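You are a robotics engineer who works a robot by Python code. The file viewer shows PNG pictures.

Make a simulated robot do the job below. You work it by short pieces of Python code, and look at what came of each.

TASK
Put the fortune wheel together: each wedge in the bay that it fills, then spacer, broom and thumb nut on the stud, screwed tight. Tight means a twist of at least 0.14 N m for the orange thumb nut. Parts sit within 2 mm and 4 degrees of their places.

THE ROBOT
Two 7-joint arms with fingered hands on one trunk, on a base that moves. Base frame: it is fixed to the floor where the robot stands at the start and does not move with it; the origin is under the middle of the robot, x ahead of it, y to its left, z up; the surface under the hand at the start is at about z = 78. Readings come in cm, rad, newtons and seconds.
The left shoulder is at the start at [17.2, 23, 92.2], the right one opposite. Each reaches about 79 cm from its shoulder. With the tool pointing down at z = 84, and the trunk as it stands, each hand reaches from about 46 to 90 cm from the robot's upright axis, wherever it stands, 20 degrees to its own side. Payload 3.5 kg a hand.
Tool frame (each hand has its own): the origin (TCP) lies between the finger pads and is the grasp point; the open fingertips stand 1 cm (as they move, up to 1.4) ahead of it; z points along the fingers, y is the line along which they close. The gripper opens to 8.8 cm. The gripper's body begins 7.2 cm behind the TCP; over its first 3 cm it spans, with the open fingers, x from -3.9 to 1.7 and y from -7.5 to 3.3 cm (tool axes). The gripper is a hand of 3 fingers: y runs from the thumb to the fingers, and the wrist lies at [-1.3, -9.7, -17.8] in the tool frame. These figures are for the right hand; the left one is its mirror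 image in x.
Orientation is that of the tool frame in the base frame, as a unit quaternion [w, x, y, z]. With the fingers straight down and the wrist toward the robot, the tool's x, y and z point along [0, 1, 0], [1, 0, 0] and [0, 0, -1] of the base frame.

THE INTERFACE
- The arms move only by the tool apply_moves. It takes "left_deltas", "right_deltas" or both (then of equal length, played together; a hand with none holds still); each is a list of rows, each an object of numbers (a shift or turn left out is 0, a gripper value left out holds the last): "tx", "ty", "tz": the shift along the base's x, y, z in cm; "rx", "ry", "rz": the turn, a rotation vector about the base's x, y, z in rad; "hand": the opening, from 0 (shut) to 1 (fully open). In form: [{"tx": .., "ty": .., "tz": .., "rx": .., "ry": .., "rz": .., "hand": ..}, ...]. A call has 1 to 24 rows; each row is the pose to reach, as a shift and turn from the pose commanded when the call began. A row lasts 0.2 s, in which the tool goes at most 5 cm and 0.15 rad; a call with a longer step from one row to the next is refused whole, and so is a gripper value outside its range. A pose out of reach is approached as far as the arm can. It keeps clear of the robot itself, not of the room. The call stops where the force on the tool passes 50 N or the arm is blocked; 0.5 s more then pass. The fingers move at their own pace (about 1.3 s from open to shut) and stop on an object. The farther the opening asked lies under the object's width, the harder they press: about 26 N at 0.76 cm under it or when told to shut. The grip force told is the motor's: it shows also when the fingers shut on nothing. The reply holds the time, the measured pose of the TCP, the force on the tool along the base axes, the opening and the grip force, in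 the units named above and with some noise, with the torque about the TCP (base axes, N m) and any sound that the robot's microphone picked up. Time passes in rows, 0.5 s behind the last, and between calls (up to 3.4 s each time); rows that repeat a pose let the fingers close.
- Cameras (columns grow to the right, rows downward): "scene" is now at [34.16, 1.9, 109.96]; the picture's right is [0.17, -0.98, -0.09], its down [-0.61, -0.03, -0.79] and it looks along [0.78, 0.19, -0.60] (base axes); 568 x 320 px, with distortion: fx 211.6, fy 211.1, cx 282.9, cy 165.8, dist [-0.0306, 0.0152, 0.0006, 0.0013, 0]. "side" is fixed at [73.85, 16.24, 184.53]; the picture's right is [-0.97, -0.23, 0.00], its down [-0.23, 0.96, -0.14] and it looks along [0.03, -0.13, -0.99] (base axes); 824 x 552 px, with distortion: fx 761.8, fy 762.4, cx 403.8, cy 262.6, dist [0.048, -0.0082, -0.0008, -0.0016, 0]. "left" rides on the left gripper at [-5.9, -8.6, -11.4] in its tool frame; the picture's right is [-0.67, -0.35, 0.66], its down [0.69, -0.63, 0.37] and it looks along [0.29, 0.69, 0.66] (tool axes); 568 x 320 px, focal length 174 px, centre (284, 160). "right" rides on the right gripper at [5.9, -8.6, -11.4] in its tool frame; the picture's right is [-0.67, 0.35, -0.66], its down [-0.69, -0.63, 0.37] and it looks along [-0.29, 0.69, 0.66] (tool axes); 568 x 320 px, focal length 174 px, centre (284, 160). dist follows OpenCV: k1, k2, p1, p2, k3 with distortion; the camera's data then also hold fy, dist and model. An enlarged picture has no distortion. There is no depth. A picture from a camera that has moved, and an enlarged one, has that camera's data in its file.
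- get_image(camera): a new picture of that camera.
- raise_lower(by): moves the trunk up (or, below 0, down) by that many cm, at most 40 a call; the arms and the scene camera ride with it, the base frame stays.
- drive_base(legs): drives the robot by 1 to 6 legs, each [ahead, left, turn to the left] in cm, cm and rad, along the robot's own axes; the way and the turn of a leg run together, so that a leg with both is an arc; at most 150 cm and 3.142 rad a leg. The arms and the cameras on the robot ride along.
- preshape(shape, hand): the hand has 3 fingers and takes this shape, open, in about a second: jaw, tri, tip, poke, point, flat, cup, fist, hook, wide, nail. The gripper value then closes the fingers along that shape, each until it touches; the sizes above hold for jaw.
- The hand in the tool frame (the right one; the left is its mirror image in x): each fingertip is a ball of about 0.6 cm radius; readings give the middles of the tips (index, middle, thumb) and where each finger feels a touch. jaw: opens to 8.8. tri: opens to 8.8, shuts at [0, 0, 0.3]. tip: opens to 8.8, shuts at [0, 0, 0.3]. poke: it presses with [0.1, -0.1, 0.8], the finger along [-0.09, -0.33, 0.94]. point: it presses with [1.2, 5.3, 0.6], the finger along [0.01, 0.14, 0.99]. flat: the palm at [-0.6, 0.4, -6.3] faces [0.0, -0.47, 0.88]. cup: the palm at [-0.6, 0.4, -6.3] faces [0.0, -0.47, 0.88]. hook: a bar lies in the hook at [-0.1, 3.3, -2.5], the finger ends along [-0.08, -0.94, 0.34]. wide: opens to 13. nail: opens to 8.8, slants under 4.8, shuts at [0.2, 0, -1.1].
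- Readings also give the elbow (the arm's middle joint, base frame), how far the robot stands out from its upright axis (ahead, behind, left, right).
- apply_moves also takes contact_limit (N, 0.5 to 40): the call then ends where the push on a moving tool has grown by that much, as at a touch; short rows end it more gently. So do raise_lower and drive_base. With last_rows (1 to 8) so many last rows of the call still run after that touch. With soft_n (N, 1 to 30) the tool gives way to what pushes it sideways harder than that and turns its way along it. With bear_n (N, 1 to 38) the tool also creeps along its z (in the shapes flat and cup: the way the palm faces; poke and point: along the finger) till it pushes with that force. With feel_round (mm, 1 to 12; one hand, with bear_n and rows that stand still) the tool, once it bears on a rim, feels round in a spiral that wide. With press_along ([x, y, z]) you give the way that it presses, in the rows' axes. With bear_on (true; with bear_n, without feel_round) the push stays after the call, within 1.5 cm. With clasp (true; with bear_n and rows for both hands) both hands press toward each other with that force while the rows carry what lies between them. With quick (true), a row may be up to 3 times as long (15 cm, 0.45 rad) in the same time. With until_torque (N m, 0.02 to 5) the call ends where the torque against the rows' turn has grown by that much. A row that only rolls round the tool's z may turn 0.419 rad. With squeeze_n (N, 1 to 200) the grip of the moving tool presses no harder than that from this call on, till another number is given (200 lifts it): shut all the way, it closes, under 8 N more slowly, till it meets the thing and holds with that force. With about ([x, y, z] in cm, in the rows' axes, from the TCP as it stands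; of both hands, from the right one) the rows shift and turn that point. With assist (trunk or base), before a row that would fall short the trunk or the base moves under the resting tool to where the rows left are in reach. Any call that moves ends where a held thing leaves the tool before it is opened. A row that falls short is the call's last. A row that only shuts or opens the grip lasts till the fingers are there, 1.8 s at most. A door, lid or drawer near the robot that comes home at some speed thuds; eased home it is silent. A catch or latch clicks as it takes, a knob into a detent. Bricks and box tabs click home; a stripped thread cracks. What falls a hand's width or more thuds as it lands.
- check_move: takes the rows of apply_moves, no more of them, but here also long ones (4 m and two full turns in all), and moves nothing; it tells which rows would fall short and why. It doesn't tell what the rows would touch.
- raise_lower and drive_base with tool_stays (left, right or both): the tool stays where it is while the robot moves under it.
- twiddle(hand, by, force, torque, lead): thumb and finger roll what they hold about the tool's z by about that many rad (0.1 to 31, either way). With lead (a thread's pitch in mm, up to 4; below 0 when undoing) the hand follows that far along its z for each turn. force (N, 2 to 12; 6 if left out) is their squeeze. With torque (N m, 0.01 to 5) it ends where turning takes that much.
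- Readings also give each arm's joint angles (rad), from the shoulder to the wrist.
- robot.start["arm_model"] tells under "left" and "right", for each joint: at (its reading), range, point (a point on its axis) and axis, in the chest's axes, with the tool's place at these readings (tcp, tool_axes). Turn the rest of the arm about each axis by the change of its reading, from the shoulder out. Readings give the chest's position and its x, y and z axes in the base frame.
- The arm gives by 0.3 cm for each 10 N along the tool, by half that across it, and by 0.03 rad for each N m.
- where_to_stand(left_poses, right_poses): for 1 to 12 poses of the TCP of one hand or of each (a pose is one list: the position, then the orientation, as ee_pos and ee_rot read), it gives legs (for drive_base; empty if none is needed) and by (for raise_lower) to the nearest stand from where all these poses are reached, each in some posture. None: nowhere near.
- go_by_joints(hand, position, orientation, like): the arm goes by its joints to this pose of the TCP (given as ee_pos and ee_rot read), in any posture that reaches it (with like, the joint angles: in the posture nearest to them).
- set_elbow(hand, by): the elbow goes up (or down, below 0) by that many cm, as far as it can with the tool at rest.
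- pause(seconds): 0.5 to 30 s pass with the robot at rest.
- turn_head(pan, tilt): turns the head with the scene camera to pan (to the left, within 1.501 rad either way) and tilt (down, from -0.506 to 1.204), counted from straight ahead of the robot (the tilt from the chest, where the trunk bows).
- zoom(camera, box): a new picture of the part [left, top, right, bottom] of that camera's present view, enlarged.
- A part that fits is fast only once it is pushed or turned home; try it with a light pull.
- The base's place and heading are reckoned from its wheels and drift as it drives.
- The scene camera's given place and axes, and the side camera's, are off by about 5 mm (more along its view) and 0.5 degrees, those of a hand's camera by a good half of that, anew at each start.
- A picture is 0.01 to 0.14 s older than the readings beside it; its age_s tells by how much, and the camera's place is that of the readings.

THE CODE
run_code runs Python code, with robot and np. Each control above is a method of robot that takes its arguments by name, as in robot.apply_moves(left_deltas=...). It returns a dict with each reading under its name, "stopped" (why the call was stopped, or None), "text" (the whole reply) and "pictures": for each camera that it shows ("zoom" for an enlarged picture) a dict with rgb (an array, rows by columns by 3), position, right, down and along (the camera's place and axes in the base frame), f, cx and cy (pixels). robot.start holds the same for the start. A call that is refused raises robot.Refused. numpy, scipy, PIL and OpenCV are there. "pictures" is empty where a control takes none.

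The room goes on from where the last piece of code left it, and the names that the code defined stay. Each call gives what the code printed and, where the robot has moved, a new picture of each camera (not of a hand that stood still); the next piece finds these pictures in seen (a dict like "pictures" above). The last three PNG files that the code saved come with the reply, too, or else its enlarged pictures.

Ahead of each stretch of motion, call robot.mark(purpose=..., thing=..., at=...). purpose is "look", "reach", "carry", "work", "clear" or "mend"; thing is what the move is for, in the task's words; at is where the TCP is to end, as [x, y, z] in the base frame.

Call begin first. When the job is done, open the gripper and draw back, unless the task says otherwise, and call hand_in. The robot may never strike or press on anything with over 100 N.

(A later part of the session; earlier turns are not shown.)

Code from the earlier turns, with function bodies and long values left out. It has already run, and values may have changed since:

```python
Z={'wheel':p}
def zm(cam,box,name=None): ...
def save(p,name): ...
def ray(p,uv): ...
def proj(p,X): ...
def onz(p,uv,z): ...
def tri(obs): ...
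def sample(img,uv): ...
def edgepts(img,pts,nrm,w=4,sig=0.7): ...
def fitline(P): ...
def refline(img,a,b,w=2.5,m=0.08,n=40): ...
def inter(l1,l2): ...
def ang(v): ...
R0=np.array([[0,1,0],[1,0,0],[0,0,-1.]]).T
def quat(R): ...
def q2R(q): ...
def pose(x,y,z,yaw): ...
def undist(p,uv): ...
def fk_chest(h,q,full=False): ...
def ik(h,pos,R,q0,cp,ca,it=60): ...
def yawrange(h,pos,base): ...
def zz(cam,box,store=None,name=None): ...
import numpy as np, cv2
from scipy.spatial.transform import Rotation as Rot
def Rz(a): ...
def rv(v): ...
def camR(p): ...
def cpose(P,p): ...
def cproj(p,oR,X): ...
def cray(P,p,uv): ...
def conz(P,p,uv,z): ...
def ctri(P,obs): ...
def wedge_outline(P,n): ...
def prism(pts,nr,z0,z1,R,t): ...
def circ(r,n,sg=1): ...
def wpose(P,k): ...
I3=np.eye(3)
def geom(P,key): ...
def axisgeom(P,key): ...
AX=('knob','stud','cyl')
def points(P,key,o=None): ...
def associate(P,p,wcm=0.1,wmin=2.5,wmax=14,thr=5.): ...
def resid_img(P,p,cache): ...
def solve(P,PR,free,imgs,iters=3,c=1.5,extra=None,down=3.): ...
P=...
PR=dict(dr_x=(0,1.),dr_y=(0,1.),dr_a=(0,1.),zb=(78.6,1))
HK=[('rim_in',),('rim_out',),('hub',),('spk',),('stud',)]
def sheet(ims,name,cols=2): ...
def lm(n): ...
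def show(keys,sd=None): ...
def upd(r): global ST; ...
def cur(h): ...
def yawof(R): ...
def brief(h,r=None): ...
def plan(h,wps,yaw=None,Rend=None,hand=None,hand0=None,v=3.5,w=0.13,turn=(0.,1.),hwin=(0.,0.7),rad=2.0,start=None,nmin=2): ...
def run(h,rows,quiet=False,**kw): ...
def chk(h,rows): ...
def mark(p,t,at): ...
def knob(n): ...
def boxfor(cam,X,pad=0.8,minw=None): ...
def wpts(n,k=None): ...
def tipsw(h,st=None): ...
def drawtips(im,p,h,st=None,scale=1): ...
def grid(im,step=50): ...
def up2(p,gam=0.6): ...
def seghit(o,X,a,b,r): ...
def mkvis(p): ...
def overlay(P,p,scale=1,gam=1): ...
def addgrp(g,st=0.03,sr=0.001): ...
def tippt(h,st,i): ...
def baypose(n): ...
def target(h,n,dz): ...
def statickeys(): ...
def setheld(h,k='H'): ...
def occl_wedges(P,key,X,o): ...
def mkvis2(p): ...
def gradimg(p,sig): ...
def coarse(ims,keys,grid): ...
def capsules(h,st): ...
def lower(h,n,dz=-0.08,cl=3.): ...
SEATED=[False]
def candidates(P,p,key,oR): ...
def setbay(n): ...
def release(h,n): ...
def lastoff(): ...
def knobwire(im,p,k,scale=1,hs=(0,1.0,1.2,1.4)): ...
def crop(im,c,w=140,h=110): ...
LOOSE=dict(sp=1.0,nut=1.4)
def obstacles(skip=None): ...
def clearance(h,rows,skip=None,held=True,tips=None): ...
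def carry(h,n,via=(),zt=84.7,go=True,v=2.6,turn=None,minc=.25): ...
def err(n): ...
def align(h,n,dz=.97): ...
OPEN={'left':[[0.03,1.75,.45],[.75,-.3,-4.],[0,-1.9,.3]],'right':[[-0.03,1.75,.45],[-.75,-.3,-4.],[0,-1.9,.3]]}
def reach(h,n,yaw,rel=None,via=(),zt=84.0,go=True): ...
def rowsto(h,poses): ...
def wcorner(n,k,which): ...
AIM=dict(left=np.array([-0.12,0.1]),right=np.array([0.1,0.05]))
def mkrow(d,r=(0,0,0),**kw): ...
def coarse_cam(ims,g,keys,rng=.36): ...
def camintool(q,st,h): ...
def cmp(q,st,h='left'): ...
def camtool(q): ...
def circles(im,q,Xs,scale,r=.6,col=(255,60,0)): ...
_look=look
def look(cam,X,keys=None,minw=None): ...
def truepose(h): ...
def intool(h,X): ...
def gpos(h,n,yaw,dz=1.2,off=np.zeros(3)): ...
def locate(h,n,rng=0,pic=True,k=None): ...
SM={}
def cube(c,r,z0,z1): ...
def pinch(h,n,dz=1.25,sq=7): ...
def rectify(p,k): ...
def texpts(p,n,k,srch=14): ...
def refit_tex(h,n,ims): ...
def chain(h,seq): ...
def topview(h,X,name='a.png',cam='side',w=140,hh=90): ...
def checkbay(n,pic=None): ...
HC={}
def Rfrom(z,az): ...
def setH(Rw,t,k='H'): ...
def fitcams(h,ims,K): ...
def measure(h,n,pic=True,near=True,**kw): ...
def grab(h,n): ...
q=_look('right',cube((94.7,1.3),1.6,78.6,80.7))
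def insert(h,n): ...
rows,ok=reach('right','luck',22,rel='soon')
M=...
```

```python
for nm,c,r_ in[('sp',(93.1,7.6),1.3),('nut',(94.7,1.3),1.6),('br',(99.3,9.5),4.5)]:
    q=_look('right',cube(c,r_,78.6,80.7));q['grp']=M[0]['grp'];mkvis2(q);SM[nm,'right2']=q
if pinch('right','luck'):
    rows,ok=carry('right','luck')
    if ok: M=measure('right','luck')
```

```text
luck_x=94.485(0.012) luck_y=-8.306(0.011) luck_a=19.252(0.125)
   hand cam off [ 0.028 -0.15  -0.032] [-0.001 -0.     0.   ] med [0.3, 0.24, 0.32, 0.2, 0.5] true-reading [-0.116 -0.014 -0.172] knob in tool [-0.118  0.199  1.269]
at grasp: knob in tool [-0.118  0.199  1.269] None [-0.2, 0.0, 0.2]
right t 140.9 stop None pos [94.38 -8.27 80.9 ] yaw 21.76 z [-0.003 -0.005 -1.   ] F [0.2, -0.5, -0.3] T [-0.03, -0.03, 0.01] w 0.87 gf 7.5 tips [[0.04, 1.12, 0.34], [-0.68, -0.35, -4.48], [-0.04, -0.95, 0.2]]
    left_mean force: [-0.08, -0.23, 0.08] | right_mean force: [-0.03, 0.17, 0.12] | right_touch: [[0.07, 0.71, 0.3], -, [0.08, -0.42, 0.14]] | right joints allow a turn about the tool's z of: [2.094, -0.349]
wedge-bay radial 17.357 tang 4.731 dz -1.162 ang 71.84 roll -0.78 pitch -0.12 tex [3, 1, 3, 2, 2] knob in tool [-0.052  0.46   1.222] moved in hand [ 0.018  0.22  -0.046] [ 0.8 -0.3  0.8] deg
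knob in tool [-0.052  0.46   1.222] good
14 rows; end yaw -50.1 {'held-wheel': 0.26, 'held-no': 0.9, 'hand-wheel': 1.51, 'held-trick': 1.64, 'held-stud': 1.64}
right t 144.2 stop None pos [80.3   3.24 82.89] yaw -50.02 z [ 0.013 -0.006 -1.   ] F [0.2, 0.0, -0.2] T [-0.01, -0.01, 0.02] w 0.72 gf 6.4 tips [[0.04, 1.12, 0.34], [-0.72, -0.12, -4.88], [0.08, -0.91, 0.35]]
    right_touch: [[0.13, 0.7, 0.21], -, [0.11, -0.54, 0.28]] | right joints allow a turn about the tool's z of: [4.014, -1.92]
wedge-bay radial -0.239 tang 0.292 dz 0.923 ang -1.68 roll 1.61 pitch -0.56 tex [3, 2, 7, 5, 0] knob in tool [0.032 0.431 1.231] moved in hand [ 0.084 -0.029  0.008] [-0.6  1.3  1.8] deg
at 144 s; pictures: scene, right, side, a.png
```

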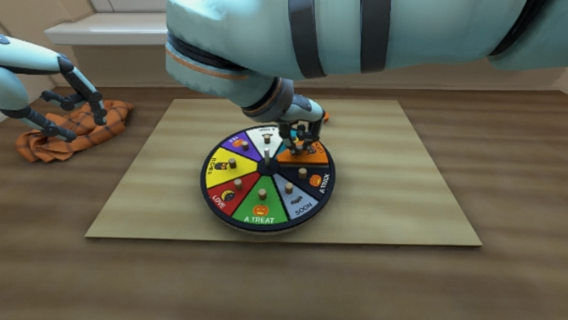

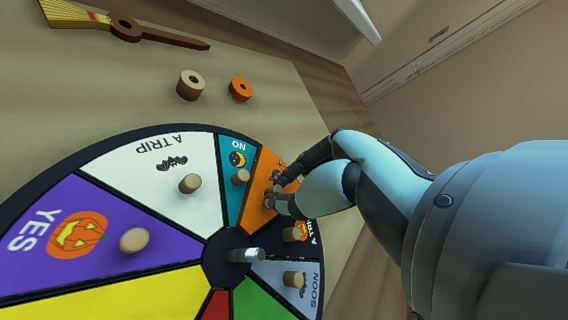

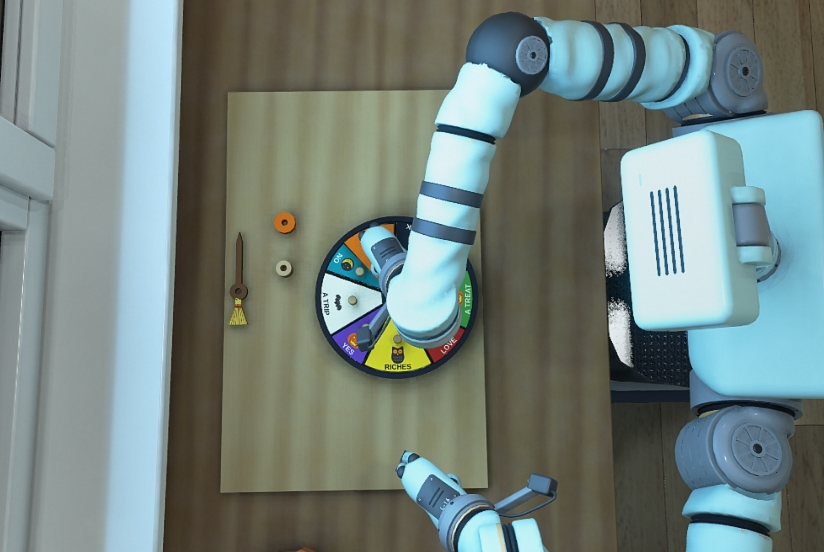

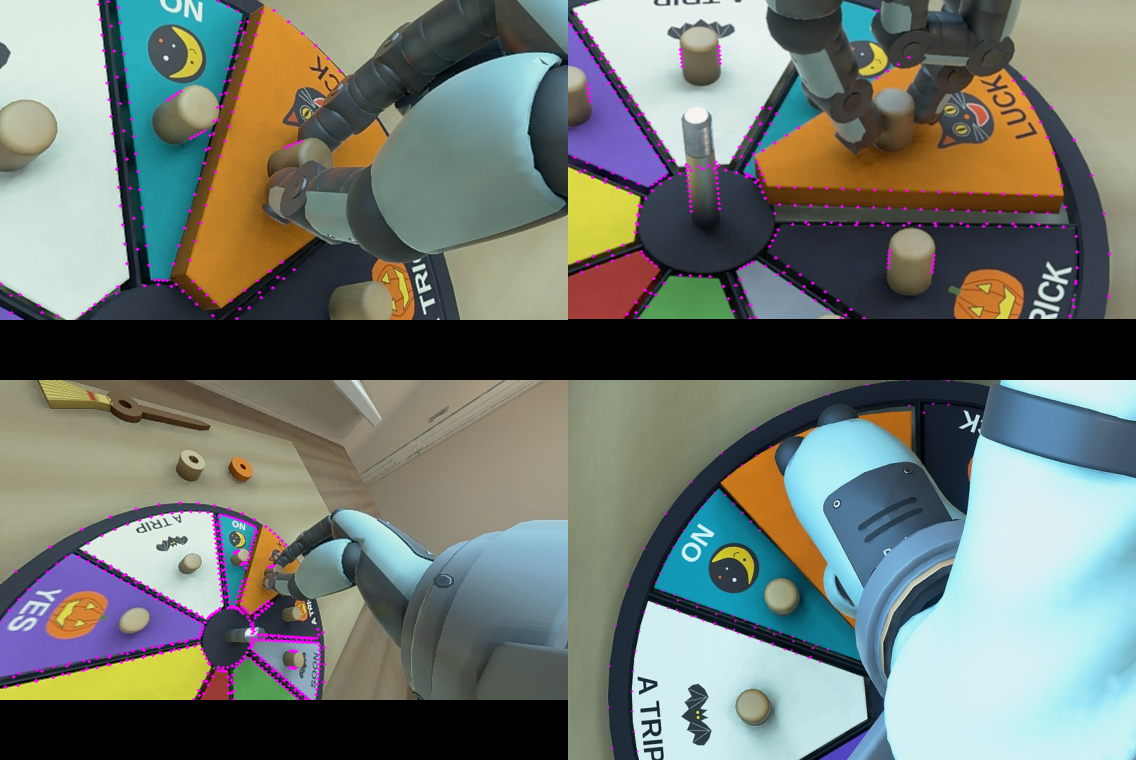

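```python
M=insert('right','luck')
for nm,c,r_ in[('sp',(93.1,7.6),1.3),('nut',(94.7,1.3),1.6),('br',(99.3,10.5),6)]:
    q=_look('right',cube(c,r_,78.6,80.7));q['grp']=M[0]['grp'];mkvis2(q);SM[nm,'right3']=q
sheet([SM['sp','left']['rgb'],SM['nut','left']['rgb'],SM['sp','right2']['rgb'],SM['nut','right2']['rgb'],SM['sp','scene']['rgb'],SM['nut','right']['rgb']],'b.png')
sheet([SM['br','left']['rgb'],SM['br','right3']['rgb'],SM['br','scene']['rgb'],SM['br','right2']['rgb']],'c.png')
```

```text
wedge-bay radial 0.033 tang -0.025 dz 1.023 ang -0.20 roll -0.18 pitch 0.02 tex [3, 2, 7, 5, 0] knob in tool [0.034 0.429 1.228] moved in hand [ 0.002 -0.002 -0.002] [ 0.1 -0.   0.1] deg
to [80.247  3.008 81.966]
right t 146.1 stop None pos [80.23  2.98 82.01] yaw -48.53 z [-0.018 -0.013 -1.   ] F [-0.6, 0.1, 2.5] T [0.04, 0.0, -0.01] w 0.72 gf 7.2 tips [[0.04, 1.12, 0.34], [-0.72, -0.12, -4.88], [0.08, -0.91, 0.35]]
    right_touch: [[0.16, 0.65, 0.28], -, [0.11, -0.5, 0.26]] | right joints allow a turn about the tool's z of: [4.189, -1.92]
wedge-bay radial -0.024 tang 0.010 dz -0.002 ang -0.29 roll 0.09 pitch -0.03 tex [3, 2, 7, 5, 0] knob in tool [0.036 0.431 1.188] moved in hand [ 0.002  0.002 -0.04 ] [-0.1  0.3  0. ] deg
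at 146 s; pictures: scene, right, side, a.png, b.png, c.png
```

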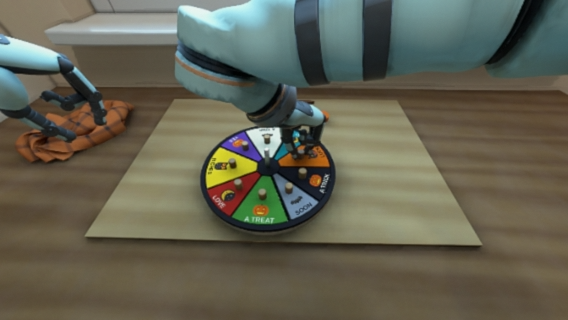

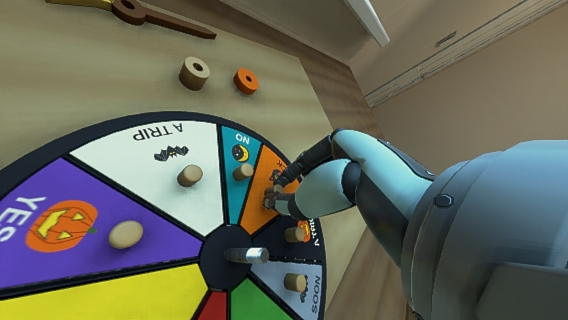

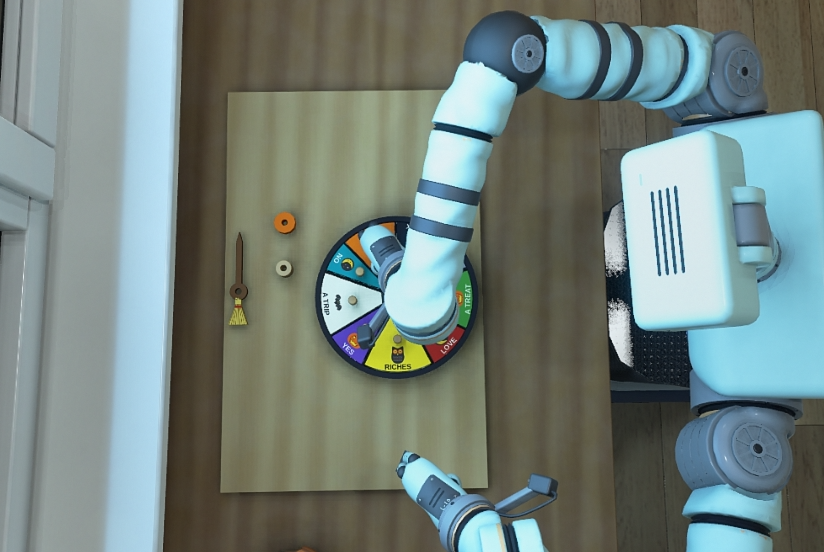

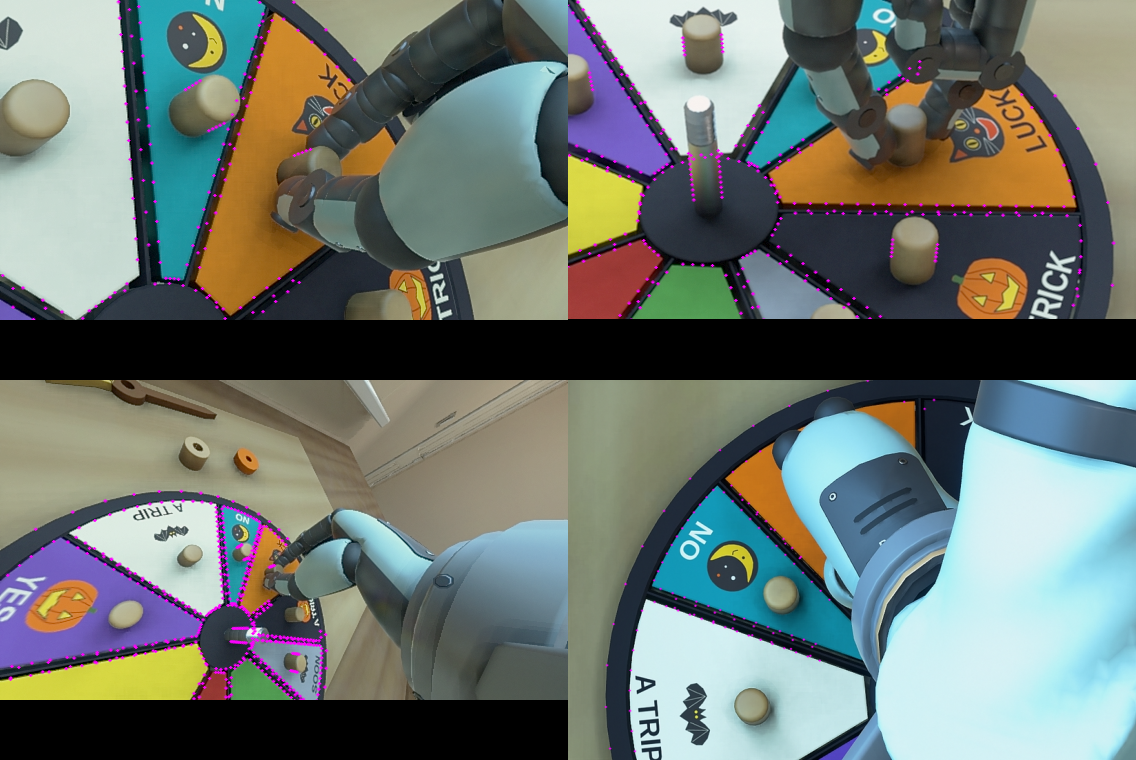

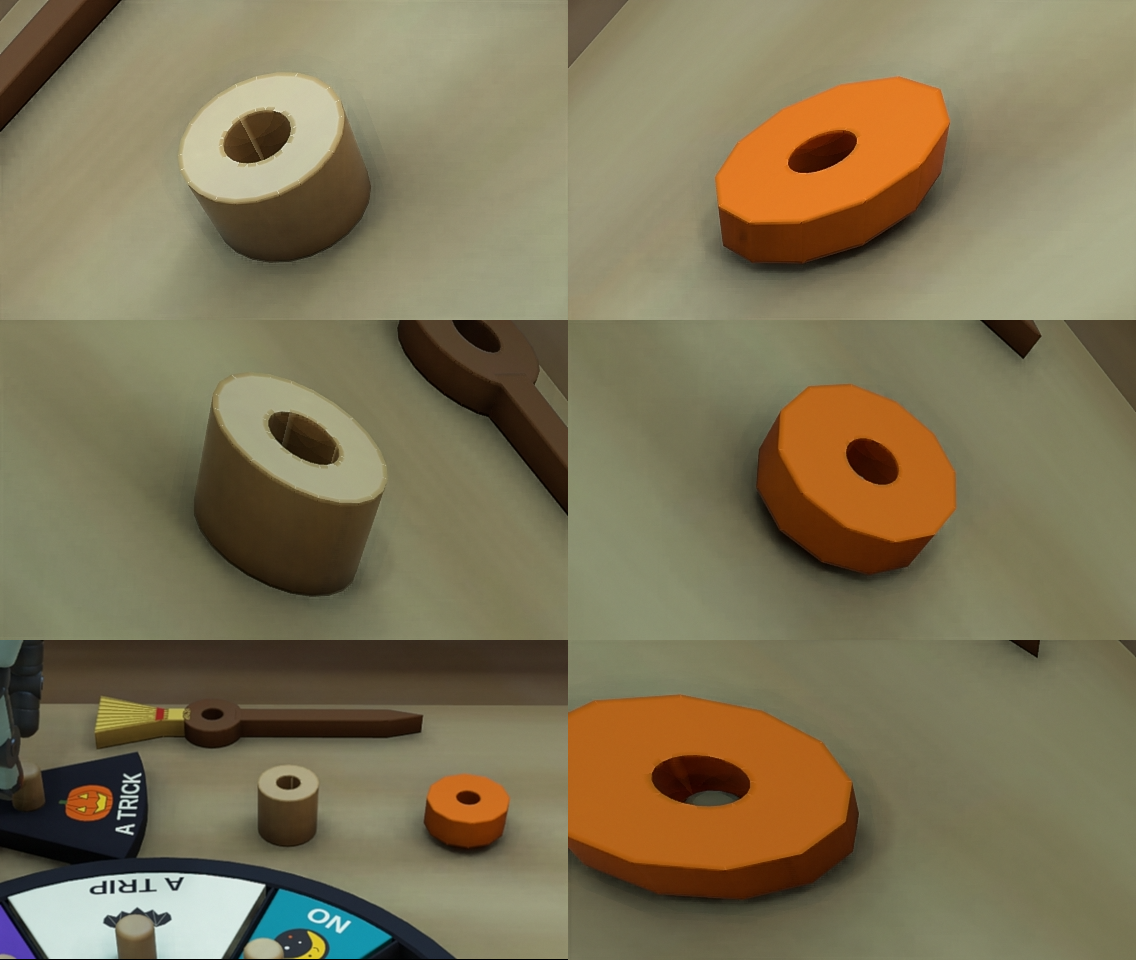

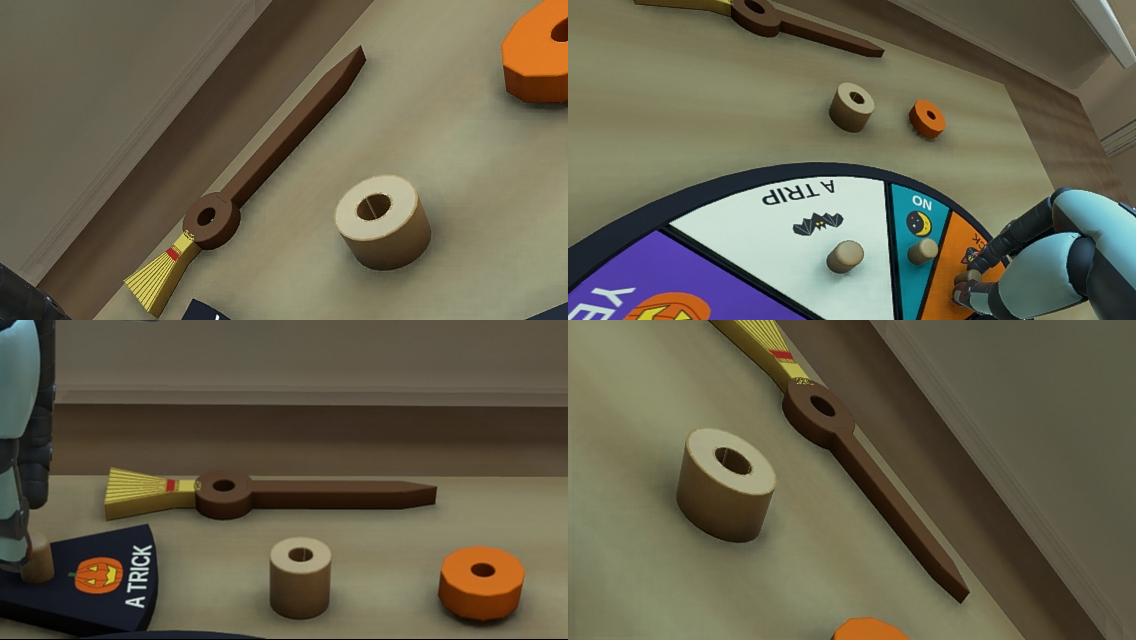

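```python
sd0=Z['sd_small']
for nm,obs in[('sp',[(sd0,(426,266)),(SM['sp','left'],(258,136)),(SM['sp','right2'],(303,118))]),('nut',[(sd0,(430,73)),(SM['nut','left'],(254,151)),(SM['nut','right2'],(304,141))]),('br',[(sd0,(235,364)),(SM['br','left'],(206,216)),(SM['br','right2'],(254,86))])]:
    X,e=ctri(P,obs);print(nm,X,e);P[nm+'_x'],P[nm+'_y'],P[nm+'_z']=X
P.update(sp_ro=1.03,sp_ri=.44,sp_h=2.0,nut_ro=1.45,nut_ri=.41,nut_h=1.1,nut_a=0.,br_ro=1.18,br_ri=.44,br_h=.8,br_a=-75.5,br_w=.43,br_l=6.6,br_lt=8.,br_lb=4.5,br_wb=1.25,br_nb=1.9)
_geom=geom
def geom(P,key):
    if key[0]=='poly':
        k=key[1];a=np.radians(np.arange(12)*30+P['nut_a']);n=np.stack([np.cos(a),np.sin(a)],1);t=n[:,::-1]*[-1,1];ap=P['nut_ro']*np.cos(np.radians(15));hl=P['nut_ro']*np.sin(np.radians(15))
        pts=np.vstack([ap*n+s*hl*t for s in(-.55,0,.55)])
        return prism(pts,np.vstack([n]*3),-P['nut_h'],0,rv([P.get(k+'_rx',0.),P.get(k+'_ry',0.),0]),np.array([P[k+'_x'],P[k+'_y'],P[k+'_z']]))
    if key[0]=='broom':
        k=key[1];pts=[];nr=[]
        def seg(a,b,n):
            a,b=np.array(a),np.array(b);d=(b-a)/np.linalg.norm(b-a)
            for s in np.linspace(.1,.9,n):
                q=a+s*(b-a);m=np.array([-d[1],d[0]]);pts.extend([q,q*[1,-1]]);nr.extend([m,m*[1,-1]])
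        seg((1.2,P['br_w']),(P['br_l'],P['br_w']),12);seg((P['br_l'],P['br_w']),(P['br_lt'],0.03),4);seg((-P['br_lb'],P['br_wb']),(-P['br_nb'],P['br_w']),7);seg((-P['br_lb'],0),(-P['br_lb'],P['br_wb']),3)
        for b in np.radians(np.linspace(35,145,9)):
            m=np.array([np.cos(b),np.sin(b)]);pts.extend([P['br_ro']*m,P['br_ro']*m*[1,-1]]);nr.extend([m,m*[1,-1]])
        R,t=wpose(P,k);return prism(np.array(pts),np.array(nr),-P['br_h'],0,R,t)
    return _geom(P,key)
PK=dict(sp=[('ring','sp','sp_ro',1,'sp_h'),('ring','sp','sp_ri',-1,'sp_h'),('cyl','sp','sp_ro','sp_h')],nut=[('poly','nut'),('ring','nut','nut_ri',-1,'nut_h')],br=[('broom','br'),('ring','br','br_ri',-1,'br_h')])
SI=list(SM.values())+[sd0]
for q in SI: q['keys']=PK['sp']+PK['nut']+PK['br'];q['pts']=[];q.pop('vis',None)
sd0['pts']=[]
print(coarse([sd0,SM['nut','left'],SM['nut','right2']],[PK['nut'][0]],dict(nut_a=np.arange(-6,6.1,1.))))
X=conz(P,sd0,(410,34),P['nut_z']);print('corner dir',ang(X-[P['nut_x'],P['nut_y'],0]))
X=conz(P,SM['nut','left'],(900-568,77),P['nut_z']);a=ang(X-[P['nut_x'],P['nut_y'],0]);print('corner dir',a,np.hypot(X[0]-P['nut_x'],X[1]-P['nut_y']));P['nut_a']=(a+15)%30
SP=['sp_x','sp_y','sp_z','sp_ro','sp_ri','sp_h','nut_x','nut_y','nut_z','nut_ro','nut_ri','nut_h','nut_a','br_x','br_y','br_z','br_a','br_ro','br_ri','br_h','br_w','br_l','br_lt','br_lb','br_wb','br_nb']
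for k in SP: PR[k]=(P[k],5 if k.endswith('_a') else .3)
for w in(.2,.15,.1,.06,.05):
    for q in SI: associate(P,q,w)
    sd,r=solve(P,PR,SP,SI,c=2)
show(SP,sd);print(np.median(np.abs(r)))
sheet([overlay(P,SM[k]) for k in[('sp','left'),('nut','left'),('sp','right2'),('nut','right2'),('br','left'),('br','scene')]],'b.png');save(overlay(P,sd0),'c.png')
```

```text
sp [93.073  7.681 80.686] [0.011 0.011 0.001]
nut [94.718  1.374 80.087] [0.003 0.003 0.005]
br [98.564 12.211 79.448] [0.011 0.013 0.02 ]
[-2.]
corner dir -48.46952397854534
corner dir -76.66430913076817 1.4800168283891897
sp_x=93.090(0.003) sp_y=7.691(0.002) sp_z=80.668(0.005) sp_ro=1.092(0.002) sp_ri=0.443(0.003) sp_h=1.998(0.010) nut_x=94.731(0.003) nut_y=1.381(0.003) nut_z=80.063(0.004) nut_ro=1.506(0.003) nut_ri=0.432(0.003) nut_h=1.065(0.009) nut_a=29.408(0.714) br_x=98.562(0.004) br_y=12.217(0.005) br_z=79.445(0.004) br_a=-75.409(0.042) br_ro=1.197(0.004) br_ri=0.442(0.005) br_h=0.784(0.006) br_w=0.405(0.004) br_l=7.029(0.043) br_lt=8.328(0.042) br_lb=4.602(0.015) br_wb=1.299(0.020) br_nb=2.070(0.042)
0.4739764181984122
at 146 s; pictures: b.png, c.png
```

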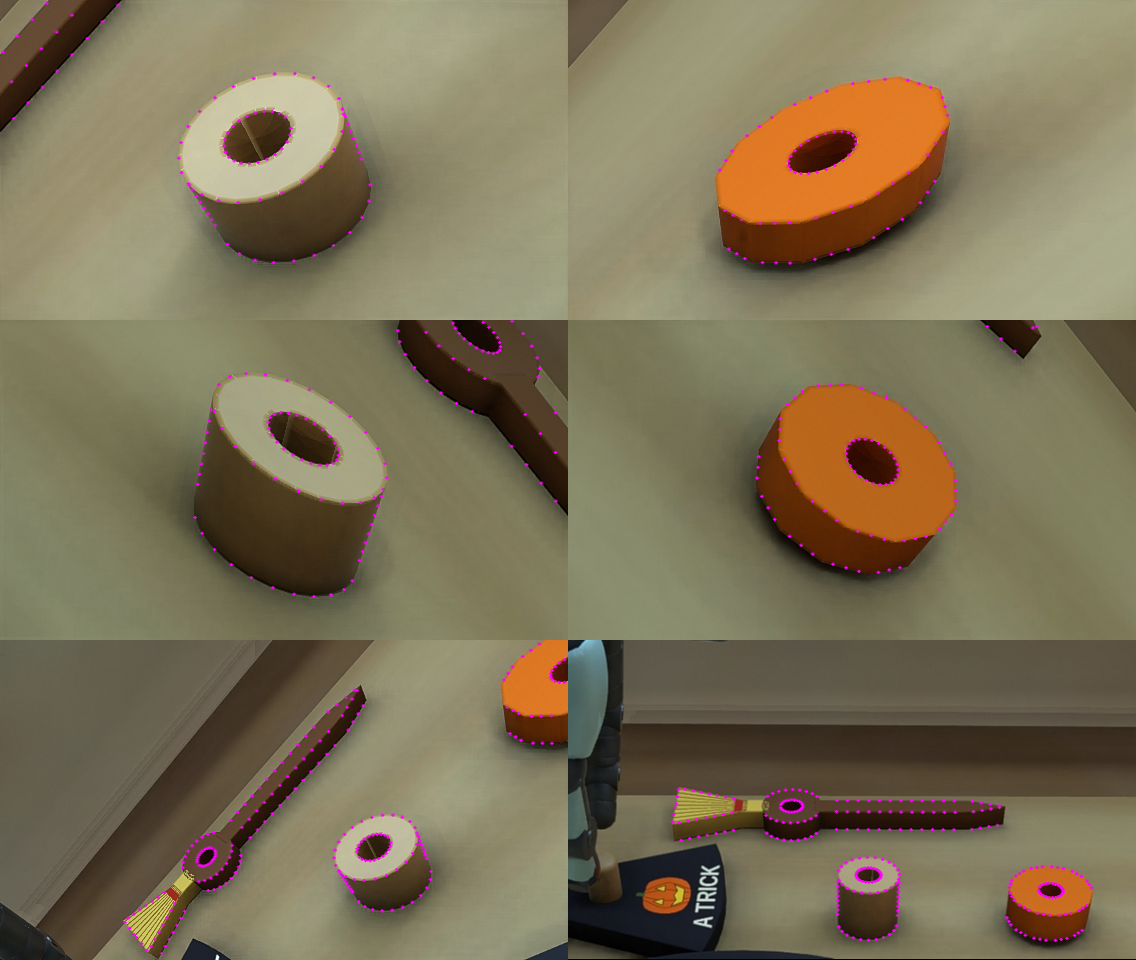

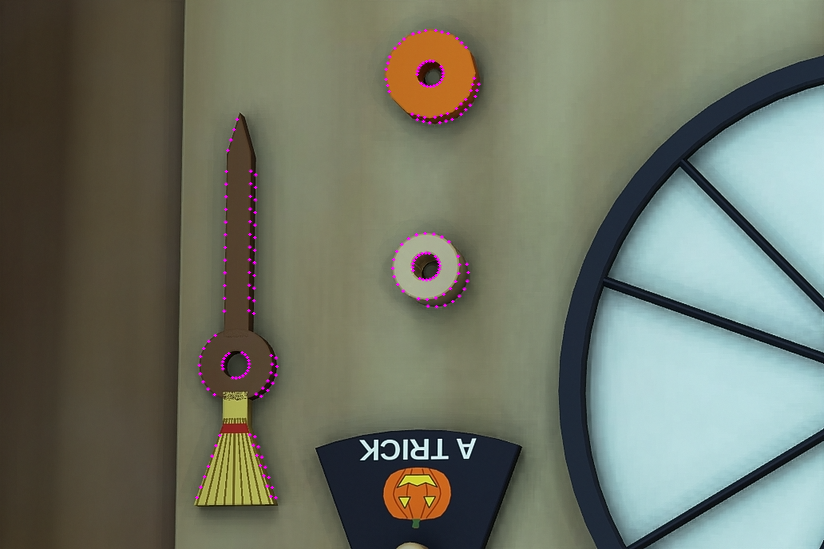

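```python
HC.pop('right',None);setbay('luck');h='right'
PST=dict(sp='table',nut='table',br='table')
_statickeys=statickeys
def statickeys(skip=None):
    K=_statickeys()
    for k,s in PST.items():
        if s in('table','stud') and k!=skip: K=K+PK[k]
    if PST['sp']=='stud': K=[x for x in K if x[0]!='stud']
    return K
def ptop(k): return np.array([P[k+'_x'],P[k+'_y'],P[k+'_z']])
yaw=-35;p,R=cur(h)
g=ptop('sp')-Rz(yaw)@R0@np.array([-.05,.25,0])+[0,0,-.15];hv=g+[0,0,1.9]
rows=plan(h,[[p[0],p[1],84.2],[g[0],g[1],84.2],hv],yaw=yaw,v=2.6,rad=1.0,turn=(.12,.9),hand=.39,hand0=.25,hwin=(.45,1))
print(len(rows),clearance(h,rows,held=False,tips=OPEN[h]))
rows=[dict(hand=.25)]+rows;c=robot.check_move(right_deltas=rows)['text'];print(c)
def parts(k):
    return np.vstack([points(P,key) for key in PK[k] if key[0] not in AX])
def locpart(h,k,free=('_x','_y'),pic=True,extra=(),held=False,rng=0,stud=False):
    X=parts(k);tp=tipsw(h)[[0,2]];rim=points(P,('rim_out',));S=np.array([[P['cx'],P['cy'],z] for z in(P['zst']-1.5,P['zst'])]) if stud else X
    ims=[look(h,np.vstack([X,S])),look(h,np.vstack([X,rim])),look('scene',np.vstack([X,S])),look('scene',np.vstack([X,rim])),look('side',np.vstack([X,S]))]
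    if 'left' in extra: ims+=[_look('left',np.vstack([X,S])),_look('left',np.vstack([X,rim]))]
    K=statickeys(skip=k);fr=fitcams(h,ims,K if held else K+PK[k]);pt,Rt=truepose(h)
    if held and h in HC:
        Rw=Rt@HC[h]['R'];t=pt+Rt@HC[h]['t'];setH(Rw,t,k)
    ps=[k+s for s in free];sg=dict(_x=.2,_y=.2,_z=.15,_a=5,_rx=.08,_ry=.08)
    for s in free: P.setdefault(k+s,0.);PR[k+s]=(P[k+s],sg[s])
    for p in ims: p['keys']=K+PK[k]
    if rng>0:
        a=np.arange(-rng,rng+.01,.05);G={k+'_x':a,k+'_y':a}
        if '_z' in free: G[k+'_z']=np.arange(-.15,.16,.05)
        if '_a' in free and k!='sp': G[k+'_a']=np.arange(-6,6.1,2.)
        print('coarse',coarse([ims[0],ims[2],ims[4]]+ims[5:6],PK[k],G))
    for w in(.12,.08,.06,.05):
        for p in ims: associate(P,p,w,wmin=2)
        sd,r=solve(P,PR,fr+ps,ims,c=1.5)
    P.setdefault(k+'_a',0.);Rw,tw=wpose(P,k);pt,Rt=truepose(h);new=dict(R=Rt.T@Rw,t=Rt.T@(tw-pt));ch=''
    if held:
        if h in HC: ch='moved in hand %s %s deg'%(new['t']-HC[h]['t'],np.degrees(Rot.from_matrix(new['R']@HC[h]['R'].T).as_rotvec()).round(1))
        HC[h]=new
    show(ps,sd);print('   top in tool',new['t'],'axis',Rw[:,2],ch,'true-reading',pt-cur(h)[0])
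    if pic:
        o=[overlay(P,ims[0],1,.7),overlay(P,ims[2],1,.7),overlay(P,ims[5] if len(ims)>5 else ims[1],1,.7),cv2.resize(overlay(P,ims[4]),(568,380),interpolation=cv2.INTER_AREA)];sheet(o,'a.png')
    return ims
if c.startswith('every'):
    mark('reach','spacer',g);r=run(h,rows);print(hv)
    I=checkbay('luck',pic='b.png');M=locpart(h,'sp')
```

```text
9 {'hand-luck': 0.36, 'hand-wheel': 0.57, 'hand-sp': 0.82, 'hand-no': 1.01, 'hand-stud': 1.13}
every row is in reach
right fingertips at the last pose, as now bent (base frame): [[93.8, 7.3, 82.1], [92.4, 7.4, 87.3], [92.2, 8.5, 82.1]]
right t 149.5 stop None pos [93.03  7.84 82.2 ] yaw -34.56 z [ 0.  0. -1.] F [-0.3, 1.1, 0.8] T [0.02, -0.03, 0.03] w 3.32 gf 0.0 tips [[0.03, 2.35, 0.43], [-0.78, -0.24, -3.87], [0.01, -2.37, 0.21]]
    right joints allow a turn about the tool's z of: [0.175, -1.396]
[92.914  7.875 82.418]
luck in bay: radial -0.035 tang -0.013 dz 0.014 ang -0.18 roll 0.18 pitch -0.06 sd [0.056 0.01  0.06  0.188 0.004 0.004] [9, 0, 8]
sp_x=93.100(0.011) sp_y=7.693(0.010)
   top in tool [-0.324  0.394  1.544] axis [0. 0. 1.]  true-reading [-0.067  0.341  0.013]
at 150 s; pictures: scene, right, side, b.png, a.png
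```

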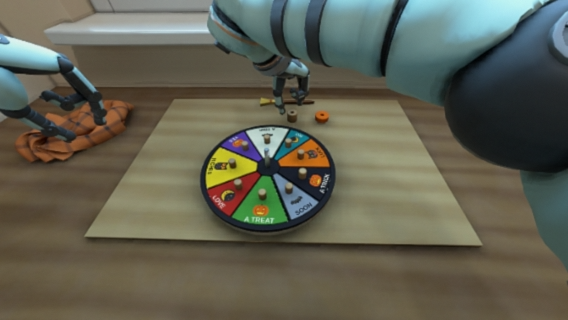

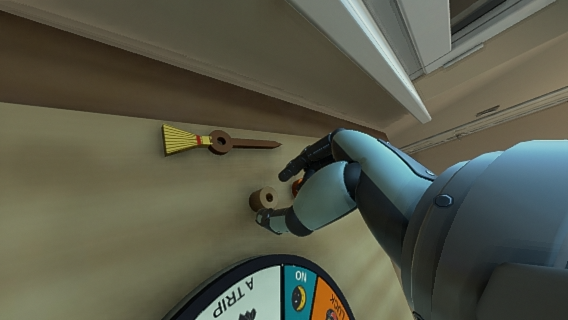

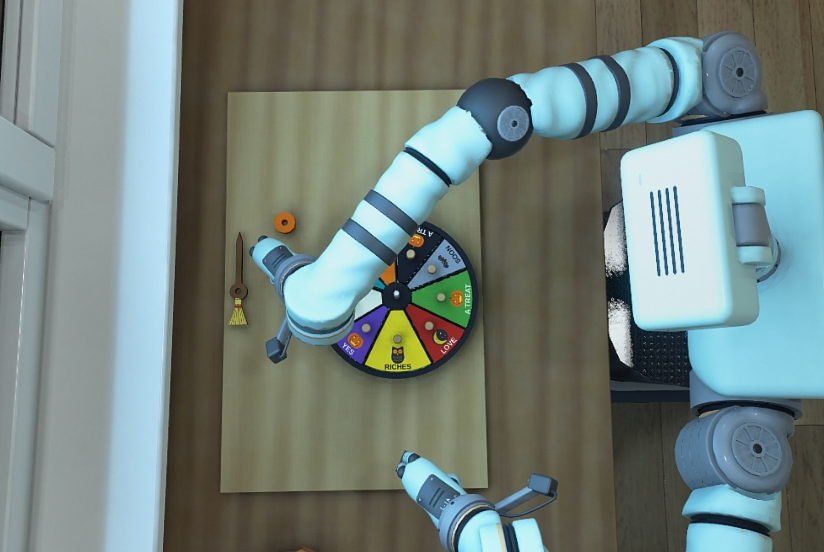

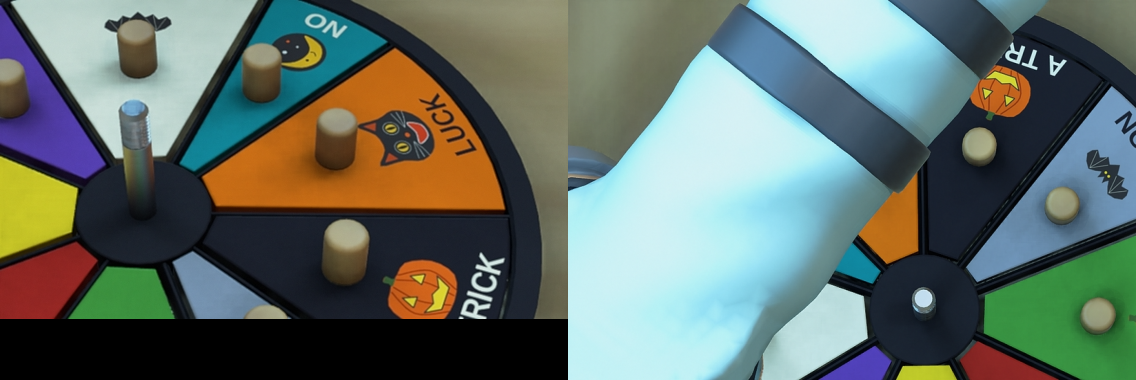

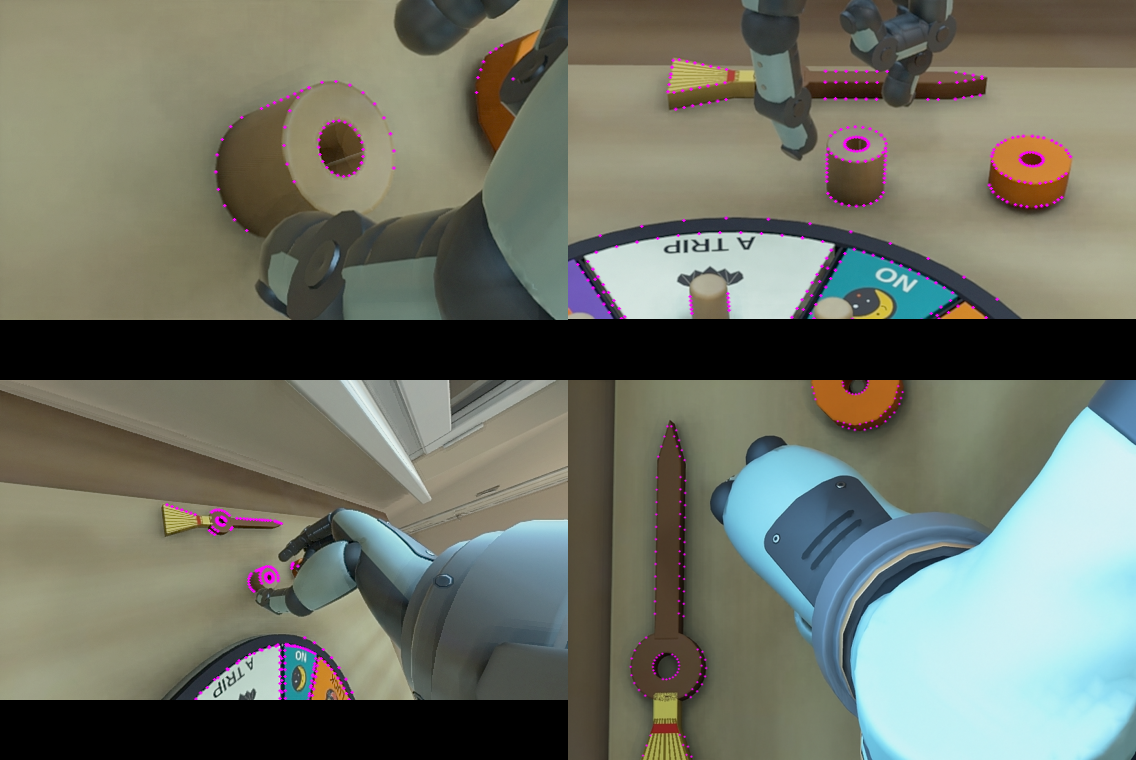

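```python
def ontoolplane(q,uv,h,ax,val):
    pt,Rt=truepose(h);o,d=cray(P,q,uv);o=Rt.T@(o-pt);d=Rt.T@d;return o+d*(val-o[ax])/d[ax]
print('middle DIP',ontoolplane(M[2],(305,50),h,0,-1.5),'PIP',ontoolplane(M[2],(370,35),h,0,-1.7))
def goto_intool(h,X,want,fr=(.25,.6,.88,1.),cl=3.5,level=True):
    pt,Rt=truepose(h);k=Rt.T@(X-pt);d=Rt@(k-np.array(want));p,R=cur(h)
    rr=Rot.from_matrix(Rz(yawof(Rt))@R0@Rt.T).as_rotvec()*(1 if level else 0);rr[2]=0
    return run(h,[mkrow([d[0],d[1],d[2]*f],rr) for f in fr],contact_limit=cl,quiet=True)
want=np.array([-.05,.25,-.15])
r=goto_intool(h,ptop('sp'),want);print(r['stopped'])
M=locpart(h,'sp')
k=intool(h,ptop('sp'));e=k-want;print(e)
if abs(e[0])<.3 and abs(e[2])<.3:
    d=truepose(h)[1]@(e*[1,1,0]);need=abs(e[0])>.1 or abs(e[1])>.25
    r=run(h,[mkrow(d),mkrow(d,hand=0.)] if need else [dict(hand=0.)],squeeze_n=7)
    PST['sp']='hand';HC[h]=dict(R=truepose(h)[1].T,t=np.array([want[0],want[1],k[2]]))
    M=locpart(h,'sp',free=('_x','_y','_z','_rx','_ry'),held=True,rng=.2)
```

```text
middle DIP [-1.5   -0.034 -2.986] PIP [-1.7    2.821 -2.552]
None
sp_x=93.105(0.011) sp_y=7.695(0.011)
   top in tool [-0.071  0.304 -0.153] axis [0. 0. 1.]  true-reading [ 0.015  0.326 -0.174]
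[-0.021  0.054 -0.003]
right t 152.4 stop None pos [92.87  7.59 80.71] yaw -34.56 z [ 0.004  0.    -1.   ] F [0.9, 0.2, -0.3] T [0.03, 0.02, -0.04] w 1.5 gf 6.6 tips [[0.08, 1.18, 0.48], [-0.69, -0.33, -4.44], [0.0, -1.6, 0.32]]
    left_mean force: [0.04, 0.19, -0.05] | right_mean force: [0.08, 0.09, 0.01] | right_touch: [[0.08, 0.91, 0.37], -, [-0.14, -1.24, 0.31]] | right joints allow a turn about the tool's z of: [0.175, -1.396]
coarse [-0.05  0.1  -0.05]
sp_x=93.010(0.019) sp_y=7.811(0.013) sp_z=80.666(0.018) sp_rx=0.004(0.010) sp_ry=0.001(0.011)
   top in tool [-0.019  0.171 -0.116] axis [ 0.001 -0.004  1.   ] moved in hand [ 0.031 -0.079  0.038] [ 0.2  0.1 -0. ] deg true-reading [ 0.01   0.334 -0.16 ]
at 152 s; pictures: scene, right, side, a.png
```

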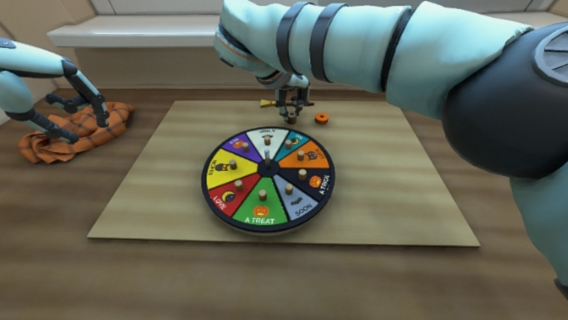

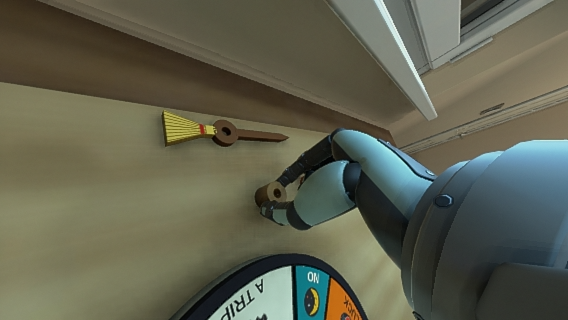

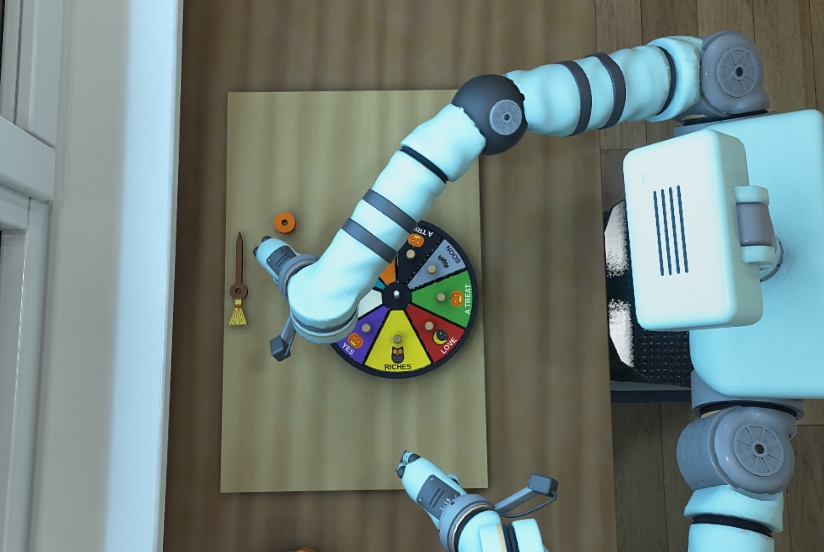

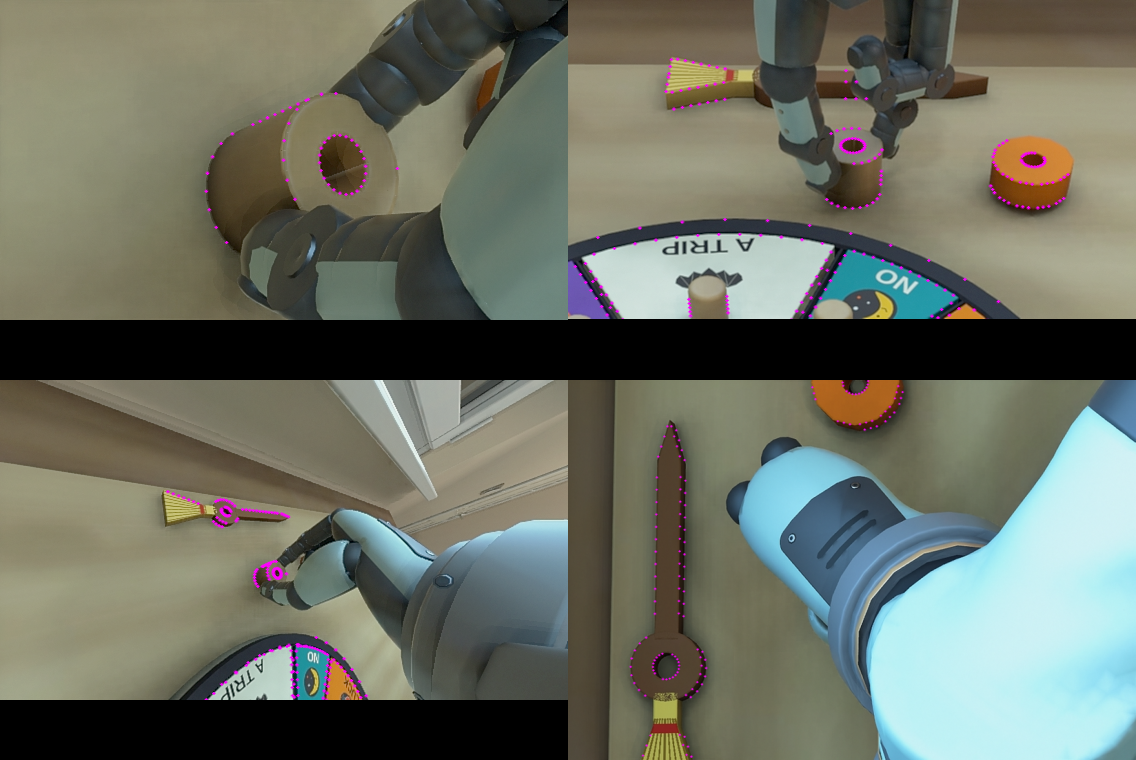

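```python
HK.append(('stud2',)) if False else None
_axisgeom=axisgeom
def axisgeom(P,key):
    if key[0]=='stud': return np.array([P['cx'],P['cy'],P['zh']])+np.r_[np.linspace(.4,2.6,6),np.linspace(3.1,3.85,4)][:,None]*I3[2],P['rs'],I3[2]
    return _axisgeom(P,key)
def part_target(h,k,ztop,yaw=None):
    pt,Rt=truepose(h);ax=Rt@HC[h]['R'][:,2];rr=np.cross(ax,[0,0,1.]);Rd=rv(rr)@Rt
    if yaw is not None: Rd=Rz(yaw-yawof(Rd))@Rd
    pd=np.array([P['cx'],P['cy'],ztop])-Rd@HC[h]['t'];return pd-pt,Rd@Rt.T
def setpart(h,k):
    p,R=cur(h);setH(R@HC[h]['R'],p+R@HC[h]['t'],k)
d,dR=part_target(h,'sp',P['zst']+2.5);p,R=cur(h);e=p+d
rows=plan(h,[p+[0,0,4],[84,e[1],e[2]+.35],[e[0],e[1],e[2]+.35],e],Rend=dR@R,v=2.6,rad=2.0)
c=robot.check_move(right_deltas=rows)['text'];print(len(rows),c);LOOSE.pop('sp')
def studerr(k,hh):
    Rw,tw=wpose(P,k);b=tw-Rw[:,2]*hh;print('   bottom - stud top',b-[P['cx'],P['cy'],P['zst']],'tilt deg',np.degrees(Rw[:2,2]).round(2));return b-[P['cx'],P['cy'],P['zst']],Rw[:,2]
if c.startswith('every'):
    mark('carry','spacer',e-[0,0,4.58]);r=run(h,rows)
    if r['stopped'] is None:
        setpart(h,'sp');M=locpart(h,'sp',free=('_x','_y','_z','_rx','_ry'),held=True,rng=.2,stud=True,extra=('left',));studerr('sp',2.0)
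```

```text
10 every row is in reach
right fingertips at the last pose, as now bent (base frame): [[77.8, 6.9, 86.9], [76.1, 7.2, 91.7], [75.5, 8.5, 87.0]]
right t 155.5 stop None pos [76.86  7.51 87.35] yaw -34.56 z [ 0.004  0.    -1.   ] F [-0.5, -0.1, -0.6] T [-0.04, -0.01, -0.01] w 1.46 gf 7.2 tips [[0.08, 1.18, 0.48], [-0.71, -0.16, -4.92], [0.0, -1.6, 0.32]]
    right_touch: [[0.06, 0.87, 0.41], -, [-0.06, -1.16, 0.34]] | right joints allow a turn about the tool's z of: [1.047, -1.745]
coarse [-0. -0.  0.]
sp_x=77.008(0.012) sp_y=7.668(0.009) sp_z=87.237(0.011) sp_rx=-0.004(0.007) sp_ry=0.017(0.009)
   top in tool [ 0.01   0.156 -0.128] axis [0.017 0.004 1.   ] moved in hand [ 0.029 -0.015 -0.012] [ 0.6 -0.9  0. ] deg true-reading [ 0.014  0.238 -0.241]
   bottom - stud top [-0.017 -0.107  0.485] tilt deg [0.96 0.21]
at 156 s; pictures: scene, right, side, a.png
```

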